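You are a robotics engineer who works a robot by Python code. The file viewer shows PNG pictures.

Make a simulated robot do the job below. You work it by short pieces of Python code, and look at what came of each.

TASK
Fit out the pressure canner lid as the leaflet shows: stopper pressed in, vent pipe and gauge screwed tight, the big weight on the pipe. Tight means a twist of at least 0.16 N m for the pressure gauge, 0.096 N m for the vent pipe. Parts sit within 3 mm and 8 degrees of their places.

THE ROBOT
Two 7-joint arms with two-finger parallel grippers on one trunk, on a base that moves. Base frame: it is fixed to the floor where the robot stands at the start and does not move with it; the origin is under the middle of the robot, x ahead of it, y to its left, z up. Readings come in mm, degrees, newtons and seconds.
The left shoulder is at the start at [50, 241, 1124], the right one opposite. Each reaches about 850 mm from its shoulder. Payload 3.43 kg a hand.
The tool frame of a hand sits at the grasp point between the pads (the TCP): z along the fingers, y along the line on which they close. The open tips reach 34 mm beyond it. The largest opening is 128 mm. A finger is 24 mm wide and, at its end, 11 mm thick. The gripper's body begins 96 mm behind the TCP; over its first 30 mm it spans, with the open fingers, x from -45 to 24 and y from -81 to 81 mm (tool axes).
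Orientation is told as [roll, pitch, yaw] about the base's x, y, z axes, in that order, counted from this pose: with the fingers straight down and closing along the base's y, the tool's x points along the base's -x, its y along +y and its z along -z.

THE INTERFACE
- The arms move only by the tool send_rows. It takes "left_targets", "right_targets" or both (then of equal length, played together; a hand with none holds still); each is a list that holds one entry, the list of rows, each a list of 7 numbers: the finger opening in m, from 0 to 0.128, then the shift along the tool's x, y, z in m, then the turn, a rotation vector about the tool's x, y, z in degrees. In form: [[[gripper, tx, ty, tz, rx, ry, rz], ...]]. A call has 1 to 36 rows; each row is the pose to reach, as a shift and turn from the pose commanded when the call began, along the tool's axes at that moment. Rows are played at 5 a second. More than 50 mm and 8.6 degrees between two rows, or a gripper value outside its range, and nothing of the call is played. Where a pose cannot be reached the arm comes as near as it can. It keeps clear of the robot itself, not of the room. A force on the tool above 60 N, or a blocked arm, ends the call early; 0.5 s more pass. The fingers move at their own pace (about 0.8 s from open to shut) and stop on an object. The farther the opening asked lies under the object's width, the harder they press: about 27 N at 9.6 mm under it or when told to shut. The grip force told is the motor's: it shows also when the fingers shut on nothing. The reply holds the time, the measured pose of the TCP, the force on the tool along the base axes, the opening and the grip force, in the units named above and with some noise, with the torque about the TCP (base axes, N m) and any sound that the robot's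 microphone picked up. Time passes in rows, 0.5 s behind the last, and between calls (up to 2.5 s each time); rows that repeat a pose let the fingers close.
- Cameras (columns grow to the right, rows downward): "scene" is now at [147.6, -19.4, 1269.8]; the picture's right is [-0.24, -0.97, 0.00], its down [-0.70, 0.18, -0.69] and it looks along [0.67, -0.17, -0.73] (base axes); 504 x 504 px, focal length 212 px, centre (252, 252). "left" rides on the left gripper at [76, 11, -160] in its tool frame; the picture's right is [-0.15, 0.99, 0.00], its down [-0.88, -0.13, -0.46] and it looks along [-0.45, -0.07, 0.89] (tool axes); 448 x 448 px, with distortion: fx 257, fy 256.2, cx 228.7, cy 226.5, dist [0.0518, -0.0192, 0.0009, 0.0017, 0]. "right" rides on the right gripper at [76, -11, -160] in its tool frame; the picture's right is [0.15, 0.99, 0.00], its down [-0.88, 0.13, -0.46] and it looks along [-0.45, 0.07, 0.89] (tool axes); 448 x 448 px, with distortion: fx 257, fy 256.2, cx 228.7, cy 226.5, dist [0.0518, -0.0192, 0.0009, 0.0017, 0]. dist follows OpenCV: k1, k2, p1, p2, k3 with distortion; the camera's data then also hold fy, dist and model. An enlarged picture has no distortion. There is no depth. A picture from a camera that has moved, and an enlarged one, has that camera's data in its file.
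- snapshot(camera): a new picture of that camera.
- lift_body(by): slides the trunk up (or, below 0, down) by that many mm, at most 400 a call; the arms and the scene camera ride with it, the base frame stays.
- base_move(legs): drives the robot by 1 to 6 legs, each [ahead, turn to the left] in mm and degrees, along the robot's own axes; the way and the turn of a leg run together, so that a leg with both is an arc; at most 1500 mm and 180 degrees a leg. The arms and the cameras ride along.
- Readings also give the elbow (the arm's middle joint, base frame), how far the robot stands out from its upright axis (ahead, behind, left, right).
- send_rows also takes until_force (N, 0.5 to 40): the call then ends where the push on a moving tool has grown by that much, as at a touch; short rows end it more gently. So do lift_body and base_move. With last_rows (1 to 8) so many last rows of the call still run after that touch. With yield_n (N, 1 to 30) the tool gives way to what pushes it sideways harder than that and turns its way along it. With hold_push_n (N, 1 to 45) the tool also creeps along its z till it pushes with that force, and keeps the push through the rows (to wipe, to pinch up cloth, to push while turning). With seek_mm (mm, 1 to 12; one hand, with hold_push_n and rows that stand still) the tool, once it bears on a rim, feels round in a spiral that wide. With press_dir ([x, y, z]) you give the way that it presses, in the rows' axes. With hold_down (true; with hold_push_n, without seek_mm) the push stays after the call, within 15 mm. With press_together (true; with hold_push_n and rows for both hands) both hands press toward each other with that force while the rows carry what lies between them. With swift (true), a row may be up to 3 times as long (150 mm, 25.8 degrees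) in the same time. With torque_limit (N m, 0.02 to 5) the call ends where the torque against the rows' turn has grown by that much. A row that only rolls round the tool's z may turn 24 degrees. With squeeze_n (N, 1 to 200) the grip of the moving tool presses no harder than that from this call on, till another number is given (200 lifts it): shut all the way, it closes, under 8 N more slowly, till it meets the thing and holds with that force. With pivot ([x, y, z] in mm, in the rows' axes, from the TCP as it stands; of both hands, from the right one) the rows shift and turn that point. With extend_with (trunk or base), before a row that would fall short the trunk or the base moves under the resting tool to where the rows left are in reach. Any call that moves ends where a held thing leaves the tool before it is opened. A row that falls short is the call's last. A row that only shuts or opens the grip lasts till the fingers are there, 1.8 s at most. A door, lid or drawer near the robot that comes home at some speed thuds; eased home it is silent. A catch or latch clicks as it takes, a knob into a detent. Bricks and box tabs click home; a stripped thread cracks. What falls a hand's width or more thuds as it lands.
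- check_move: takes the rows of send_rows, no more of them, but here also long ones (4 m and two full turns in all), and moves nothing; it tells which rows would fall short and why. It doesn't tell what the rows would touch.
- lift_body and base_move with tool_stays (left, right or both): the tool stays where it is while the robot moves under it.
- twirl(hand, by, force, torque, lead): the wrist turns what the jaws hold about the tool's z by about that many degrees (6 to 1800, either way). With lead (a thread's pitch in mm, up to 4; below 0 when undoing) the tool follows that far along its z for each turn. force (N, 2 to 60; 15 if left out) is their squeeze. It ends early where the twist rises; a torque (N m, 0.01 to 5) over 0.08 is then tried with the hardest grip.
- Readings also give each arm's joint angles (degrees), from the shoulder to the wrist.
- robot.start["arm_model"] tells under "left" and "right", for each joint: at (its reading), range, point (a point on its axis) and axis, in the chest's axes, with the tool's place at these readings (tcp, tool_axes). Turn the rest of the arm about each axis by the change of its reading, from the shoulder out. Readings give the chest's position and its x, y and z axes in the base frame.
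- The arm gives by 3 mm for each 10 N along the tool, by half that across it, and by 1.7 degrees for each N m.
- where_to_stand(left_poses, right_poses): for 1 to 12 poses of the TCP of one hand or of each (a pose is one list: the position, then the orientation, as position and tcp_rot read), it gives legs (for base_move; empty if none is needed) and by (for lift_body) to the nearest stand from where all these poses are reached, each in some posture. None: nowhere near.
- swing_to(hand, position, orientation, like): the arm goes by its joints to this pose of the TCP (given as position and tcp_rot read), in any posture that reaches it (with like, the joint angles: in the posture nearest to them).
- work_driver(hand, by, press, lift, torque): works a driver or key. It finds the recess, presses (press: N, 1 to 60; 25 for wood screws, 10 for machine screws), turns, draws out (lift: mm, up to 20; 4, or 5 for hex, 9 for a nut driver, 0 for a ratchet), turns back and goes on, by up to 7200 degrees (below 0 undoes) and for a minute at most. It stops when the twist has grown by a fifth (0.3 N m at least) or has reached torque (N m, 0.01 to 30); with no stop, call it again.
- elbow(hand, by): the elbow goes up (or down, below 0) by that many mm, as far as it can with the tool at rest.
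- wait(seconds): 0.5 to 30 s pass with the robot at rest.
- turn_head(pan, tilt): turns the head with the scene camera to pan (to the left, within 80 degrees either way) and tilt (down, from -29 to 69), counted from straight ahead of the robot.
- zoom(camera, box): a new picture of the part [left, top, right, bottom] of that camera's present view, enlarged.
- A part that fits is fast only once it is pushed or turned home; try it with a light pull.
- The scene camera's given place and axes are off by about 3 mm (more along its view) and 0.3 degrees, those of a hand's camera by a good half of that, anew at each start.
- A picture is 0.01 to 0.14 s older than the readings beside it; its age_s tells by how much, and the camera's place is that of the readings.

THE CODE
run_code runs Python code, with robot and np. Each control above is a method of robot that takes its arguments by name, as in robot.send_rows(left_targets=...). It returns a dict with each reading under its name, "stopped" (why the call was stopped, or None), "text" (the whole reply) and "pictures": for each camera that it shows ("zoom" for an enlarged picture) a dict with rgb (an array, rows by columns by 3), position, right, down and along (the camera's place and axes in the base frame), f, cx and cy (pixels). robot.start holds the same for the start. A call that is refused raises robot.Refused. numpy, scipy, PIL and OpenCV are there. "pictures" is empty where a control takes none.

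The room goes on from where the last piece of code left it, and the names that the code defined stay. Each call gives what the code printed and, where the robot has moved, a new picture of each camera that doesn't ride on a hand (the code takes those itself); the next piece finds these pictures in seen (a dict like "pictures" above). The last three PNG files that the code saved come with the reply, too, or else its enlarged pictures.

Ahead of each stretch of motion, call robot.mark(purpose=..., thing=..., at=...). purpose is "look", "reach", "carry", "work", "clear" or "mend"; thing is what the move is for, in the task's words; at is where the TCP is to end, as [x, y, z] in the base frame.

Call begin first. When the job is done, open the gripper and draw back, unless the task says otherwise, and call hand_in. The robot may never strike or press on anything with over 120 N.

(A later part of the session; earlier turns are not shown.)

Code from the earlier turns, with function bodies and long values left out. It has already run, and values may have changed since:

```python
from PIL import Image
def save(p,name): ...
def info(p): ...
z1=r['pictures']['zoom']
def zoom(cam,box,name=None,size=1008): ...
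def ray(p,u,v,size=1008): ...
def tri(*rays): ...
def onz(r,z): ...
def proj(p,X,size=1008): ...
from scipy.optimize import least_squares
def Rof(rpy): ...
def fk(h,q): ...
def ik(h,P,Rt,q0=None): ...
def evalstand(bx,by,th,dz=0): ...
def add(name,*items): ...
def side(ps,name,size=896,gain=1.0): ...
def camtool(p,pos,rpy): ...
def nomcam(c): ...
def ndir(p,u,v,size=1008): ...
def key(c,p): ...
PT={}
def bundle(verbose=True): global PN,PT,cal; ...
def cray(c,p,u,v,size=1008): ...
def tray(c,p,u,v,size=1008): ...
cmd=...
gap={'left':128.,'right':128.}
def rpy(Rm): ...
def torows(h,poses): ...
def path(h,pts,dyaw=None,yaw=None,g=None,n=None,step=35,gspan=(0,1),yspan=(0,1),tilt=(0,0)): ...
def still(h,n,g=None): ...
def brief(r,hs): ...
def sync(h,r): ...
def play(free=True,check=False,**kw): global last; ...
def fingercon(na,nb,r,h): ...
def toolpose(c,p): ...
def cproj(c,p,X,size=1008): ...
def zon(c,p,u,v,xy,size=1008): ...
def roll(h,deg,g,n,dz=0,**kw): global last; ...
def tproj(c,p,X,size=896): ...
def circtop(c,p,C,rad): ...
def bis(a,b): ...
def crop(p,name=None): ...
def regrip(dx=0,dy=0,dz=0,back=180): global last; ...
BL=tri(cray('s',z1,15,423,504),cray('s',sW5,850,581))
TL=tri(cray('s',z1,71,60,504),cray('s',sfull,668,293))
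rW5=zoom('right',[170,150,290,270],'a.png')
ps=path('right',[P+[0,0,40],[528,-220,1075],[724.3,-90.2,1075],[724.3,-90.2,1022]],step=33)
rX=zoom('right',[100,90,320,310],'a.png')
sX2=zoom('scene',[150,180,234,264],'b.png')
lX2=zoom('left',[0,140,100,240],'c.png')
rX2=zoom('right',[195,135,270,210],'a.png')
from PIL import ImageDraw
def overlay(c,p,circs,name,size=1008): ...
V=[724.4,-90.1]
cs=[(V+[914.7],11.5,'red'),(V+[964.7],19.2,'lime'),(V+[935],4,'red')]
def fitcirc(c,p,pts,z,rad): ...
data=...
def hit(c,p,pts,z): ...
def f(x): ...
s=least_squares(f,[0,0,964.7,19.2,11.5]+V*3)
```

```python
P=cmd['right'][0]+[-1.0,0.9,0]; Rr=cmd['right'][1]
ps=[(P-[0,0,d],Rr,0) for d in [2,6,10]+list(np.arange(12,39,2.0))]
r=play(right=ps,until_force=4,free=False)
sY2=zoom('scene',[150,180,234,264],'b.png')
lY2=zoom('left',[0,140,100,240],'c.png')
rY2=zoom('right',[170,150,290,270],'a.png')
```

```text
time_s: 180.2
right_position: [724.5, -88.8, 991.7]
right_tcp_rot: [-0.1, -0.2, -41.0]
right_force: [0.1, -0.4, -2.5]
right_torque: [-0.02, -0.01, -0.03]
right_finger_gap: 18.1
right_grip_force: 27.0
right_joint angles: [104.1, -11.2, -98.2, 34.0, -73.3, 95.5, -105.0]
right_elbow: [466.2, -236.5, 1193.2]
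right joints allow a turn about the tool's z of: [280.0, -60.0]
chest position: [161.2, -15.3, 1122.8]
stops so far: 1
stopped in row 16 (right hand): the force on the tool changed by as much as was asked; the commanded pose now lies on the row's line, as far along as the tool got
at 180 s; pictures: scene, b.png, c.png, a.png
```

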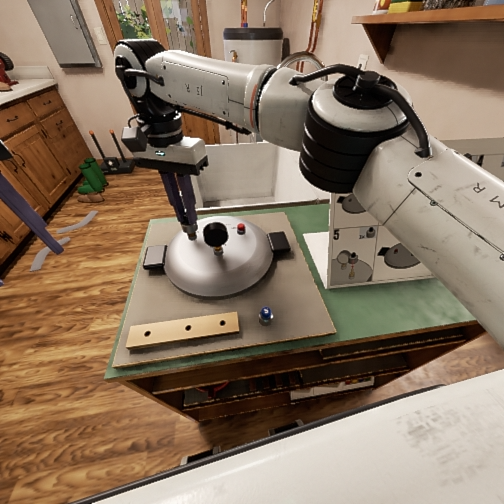

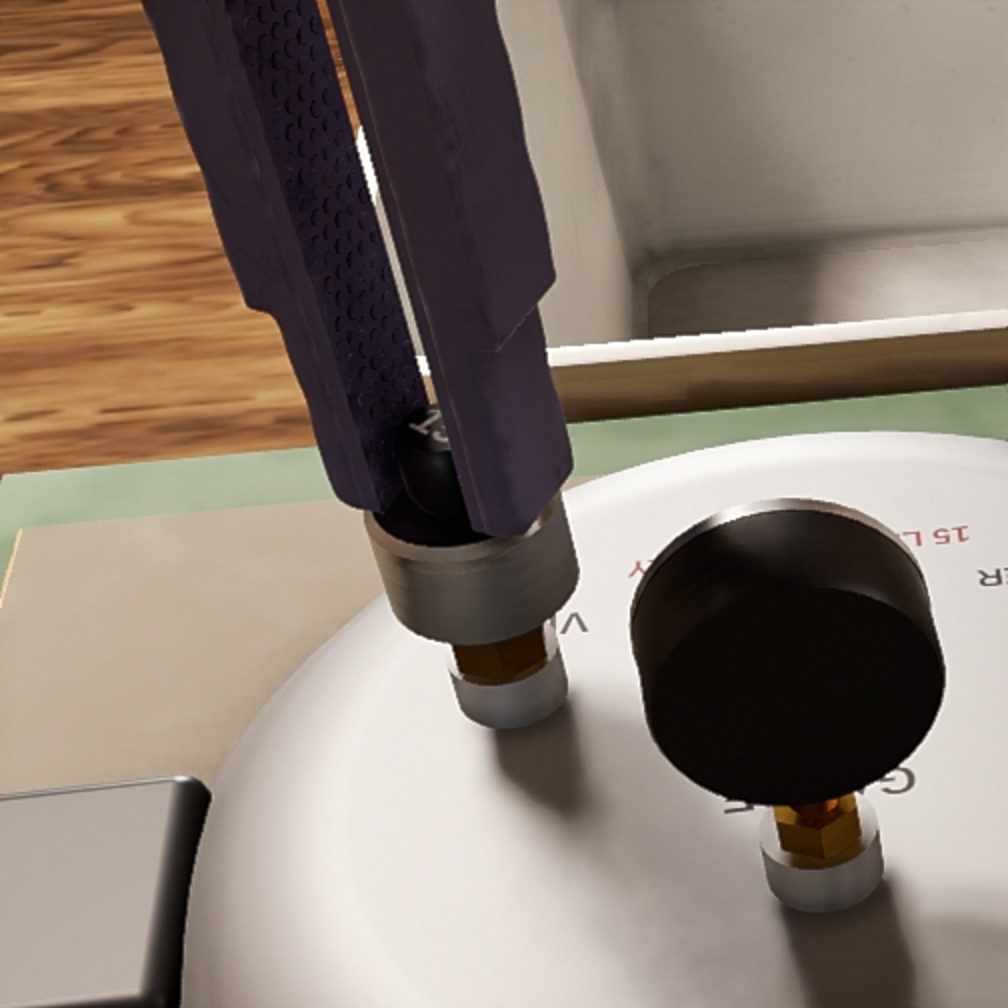

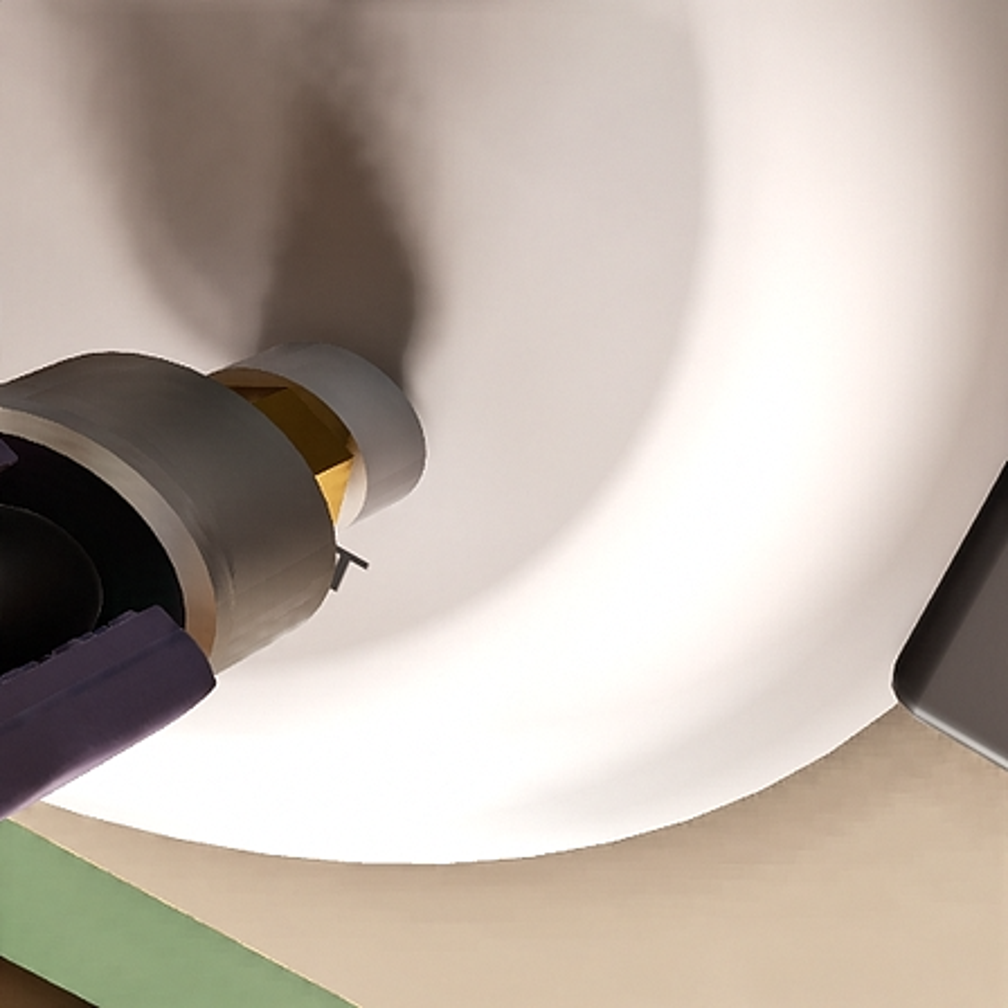

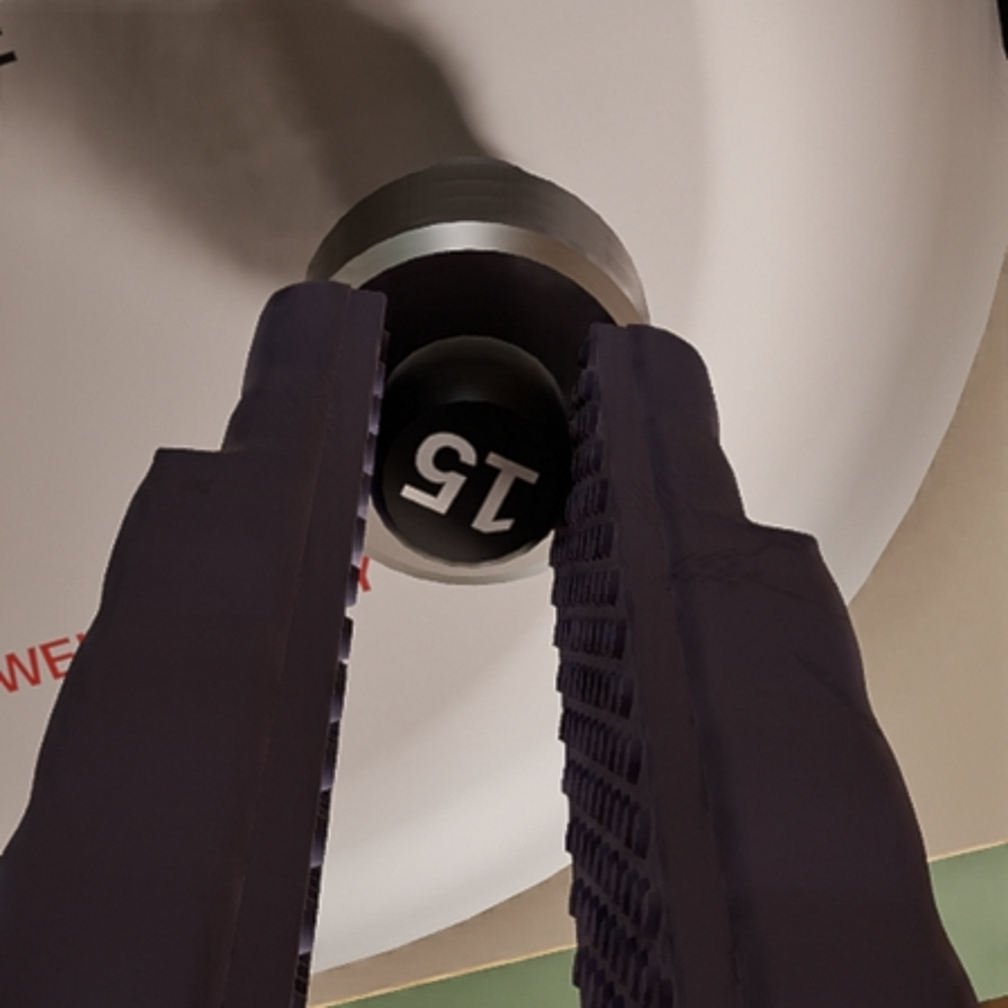

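```python
robot.mark(purpose='clear',thing='big weight',at=[490,-240,1090])
P=cmd['right'][0].copy(); Rr=cmd['right'][1]; D=P-[0,0,1.0]
gap['right']=56
ps=[(D,Rr,0),(D,Rr,56),(D,Rr,56),(D,Rr,56)]+path('right',[P+[0,0,40],P+[-15,-8,75],[490,-240,1090]],yaw=-25,yspan=(.25,1))
play(right=ps,check=True)
r=play(right=ps)
sF1=zoom('scene',[170,195,254,279],'a.png')
lF1=zoom('left',[0,140,100,240],'b.png')
sF2=zoom('scene',[100,170,350,420],'c.png')
```

```text
every row is in reach
time_s: 184.3
right_position: [489.8, -242.3, 1086.8]
right_tcp_rot: [0.2, -0.1, -25.2]
right_force: [-0.1, 0.2, 0.9]
right_torque: [0.02, 0.01, -0.01]
right_finger_gap: 55.6
right_grip_force: 0.1
right_joint angles: [119.1, 41.4, -85.9, 110.0, -60.8, 103.4, -92.9]
right_elbow: [339.3, -489.0, 1244.1]
right joints allow a turn about the tool's z of: [290.0, -80.0]
chest position: [161.1, -15.3, 1122.4]
stops so far: 1
right err [-0.2 -2.3 -3.2]
at 184 s; pictures: scene, a.png, b.png, c.png
```

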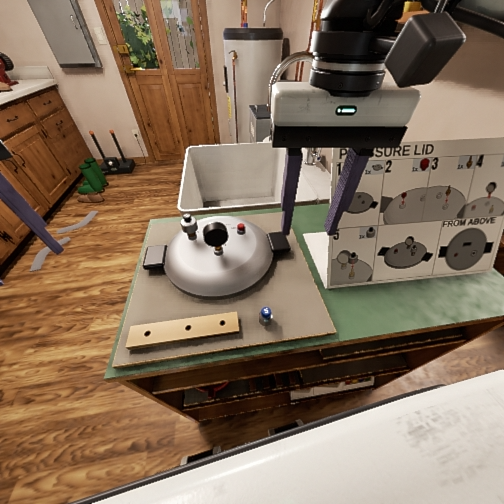

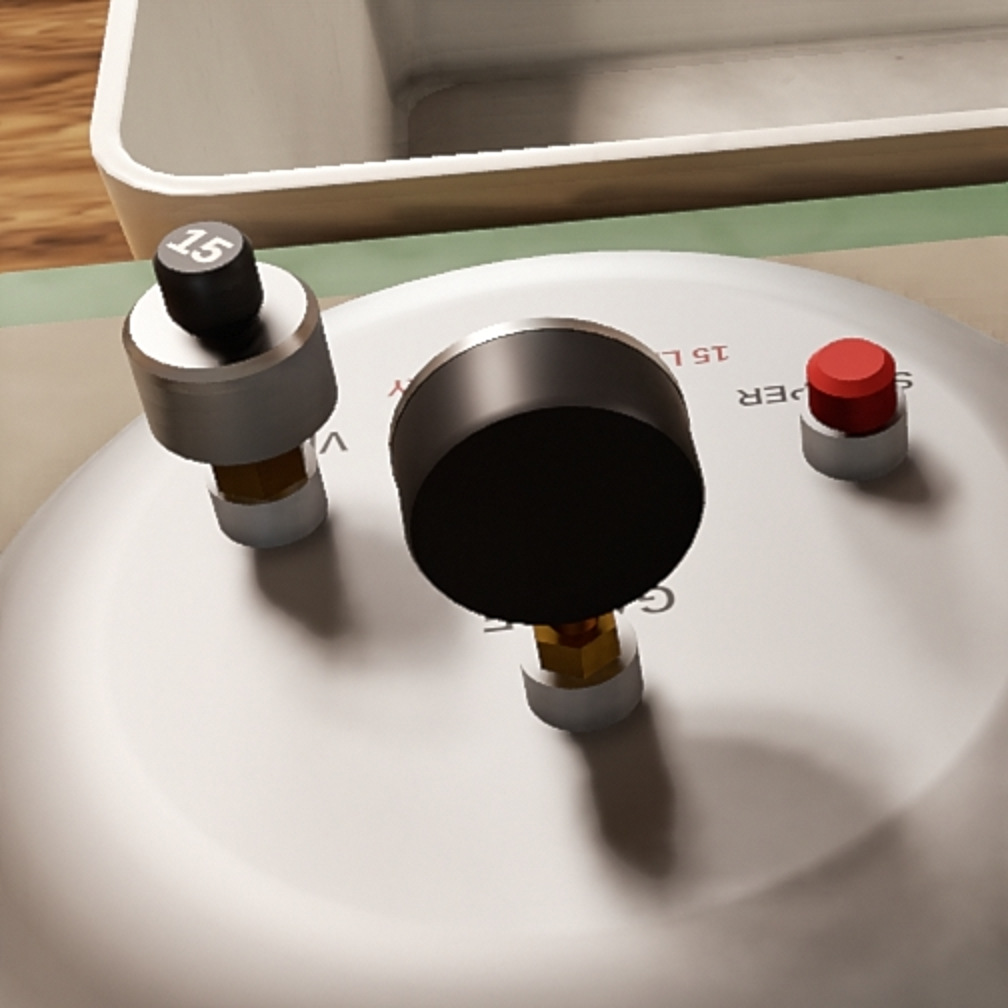

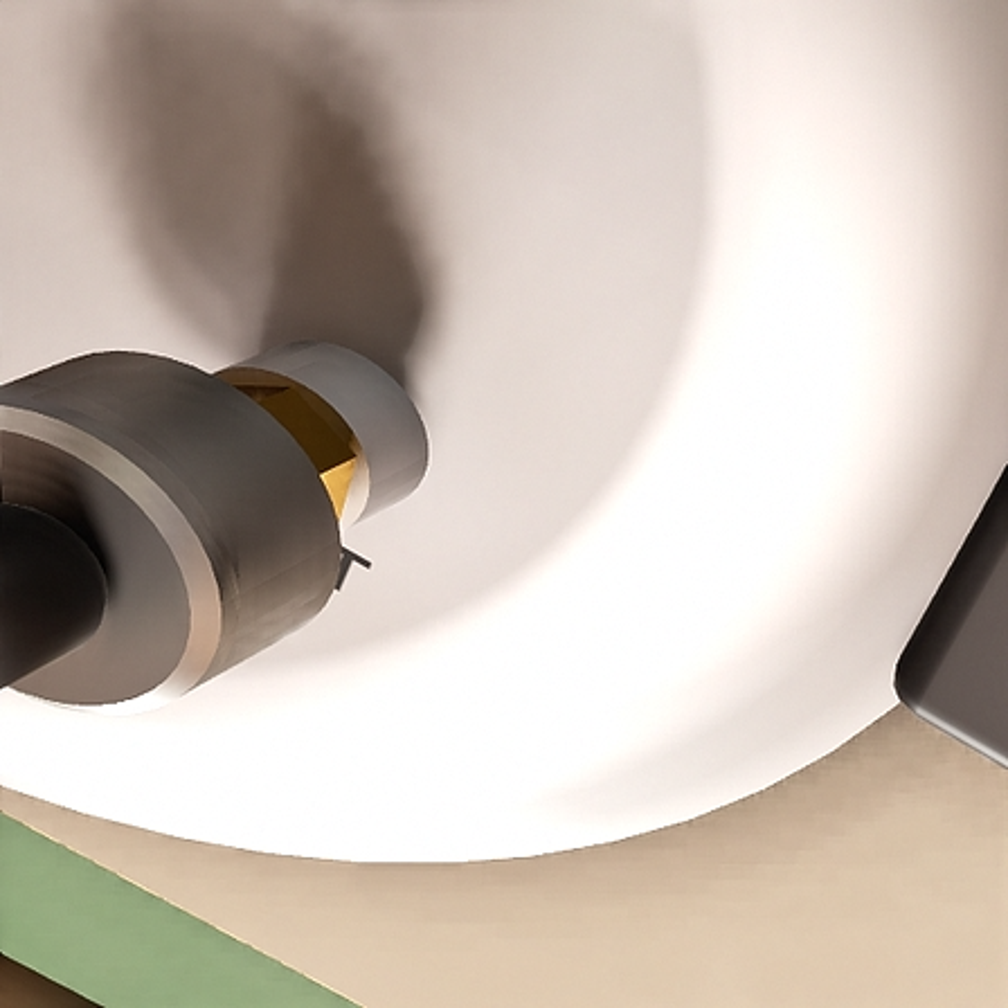

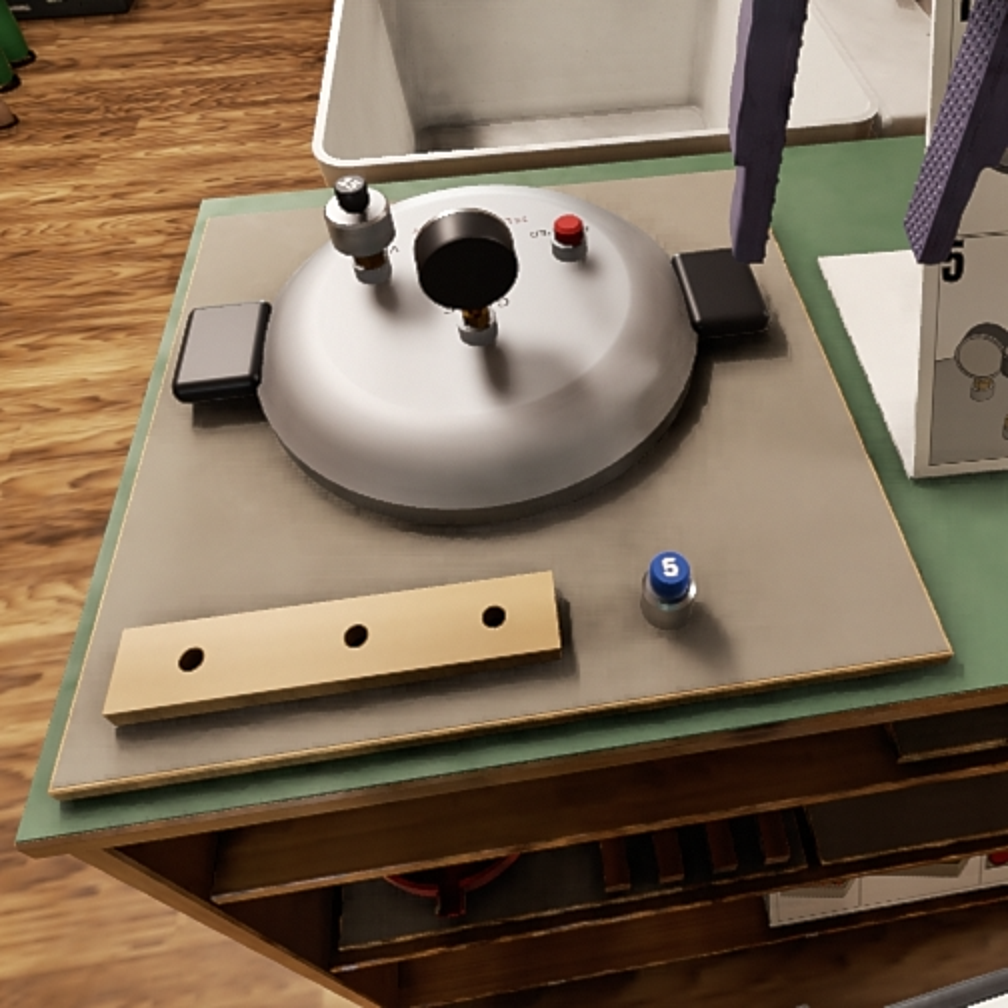

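```python
pL=zoom('scene',[365,210,449,294])
# rectify the leaflet's plane
O=BL[0]; up=TL[0]-BL[0]; up/=np.linalg.norm(up); ex=onz(cray('s',z1,486,446,504),O[2])-O; ex/=np.linalg.norm(ex); n=np.cross(ex,up)
o,d=cray('s',pL,540,440); C=o+d*((O-o)@n)/(d@n)
import cv2
src=np.float32([cproj('s',pL,C+ex*a+up*b,504) for a,b in [(-50,50),(50,50),(50,-50),(-50,-50)]])
Hm=cv2.getPerspectiveTransform(src,np.float32([[0,0],[1000,0],[1000,1000],[0,1000]]))
Image.fromarray((255*(cv2.warpPerspective(pL['rgb'],Hm,(1000,1000),flags=cv2.INTER_CUBIC)/255.)**.7).astype(np.uint8)).save('a.png')
print('knob top',zon('s',sF1,201,247,PT['bV']),'body top',zon('s',sF1,220,315,PT['bV']),'stopper',zon('s',sF1,851,360,PT['bS']),PT['bV'])
```

```text
knob top [724.55 -89.8  969.65] body top [724.55 -89.79 953.16] stopper [ 691.46 -209.2   924.8 ] [724.5493 -89.8484 913.8593]
at 184 s; pictures: a.png
```

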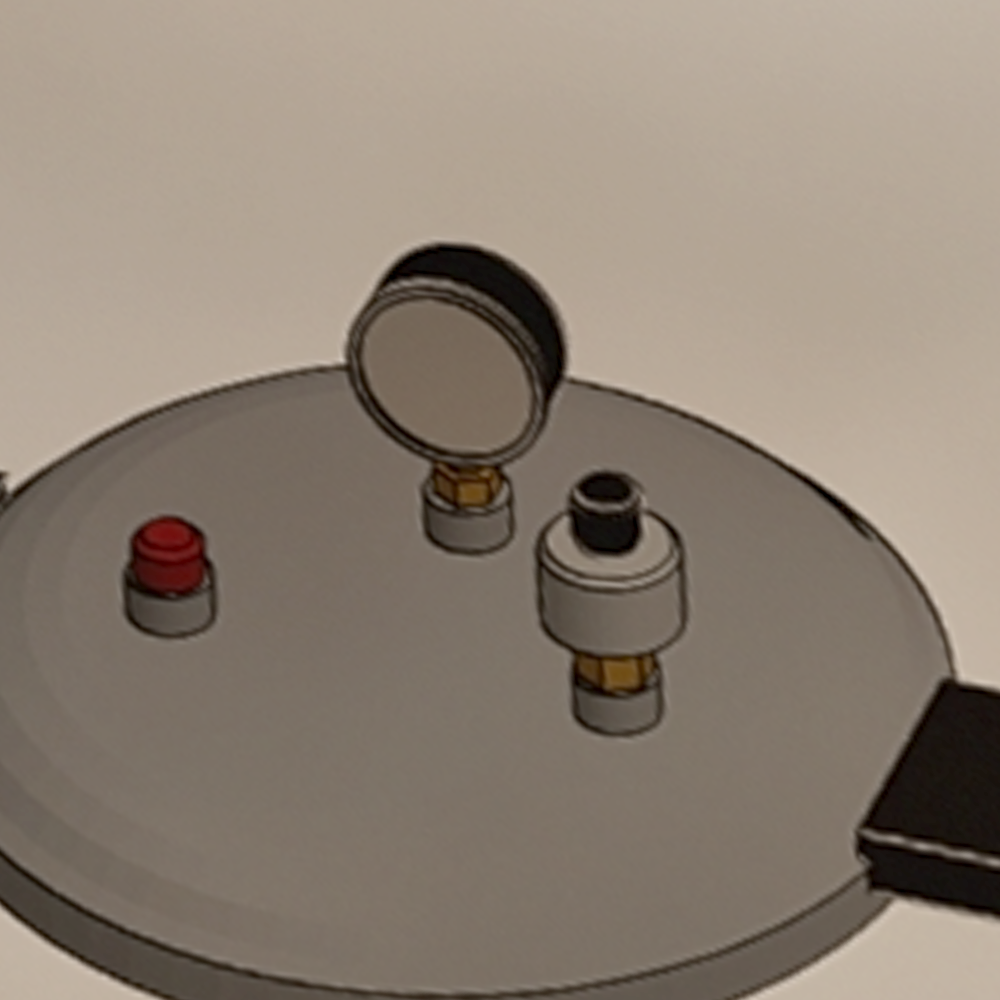

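Request:
hand_in()

```text
Handed in.
```

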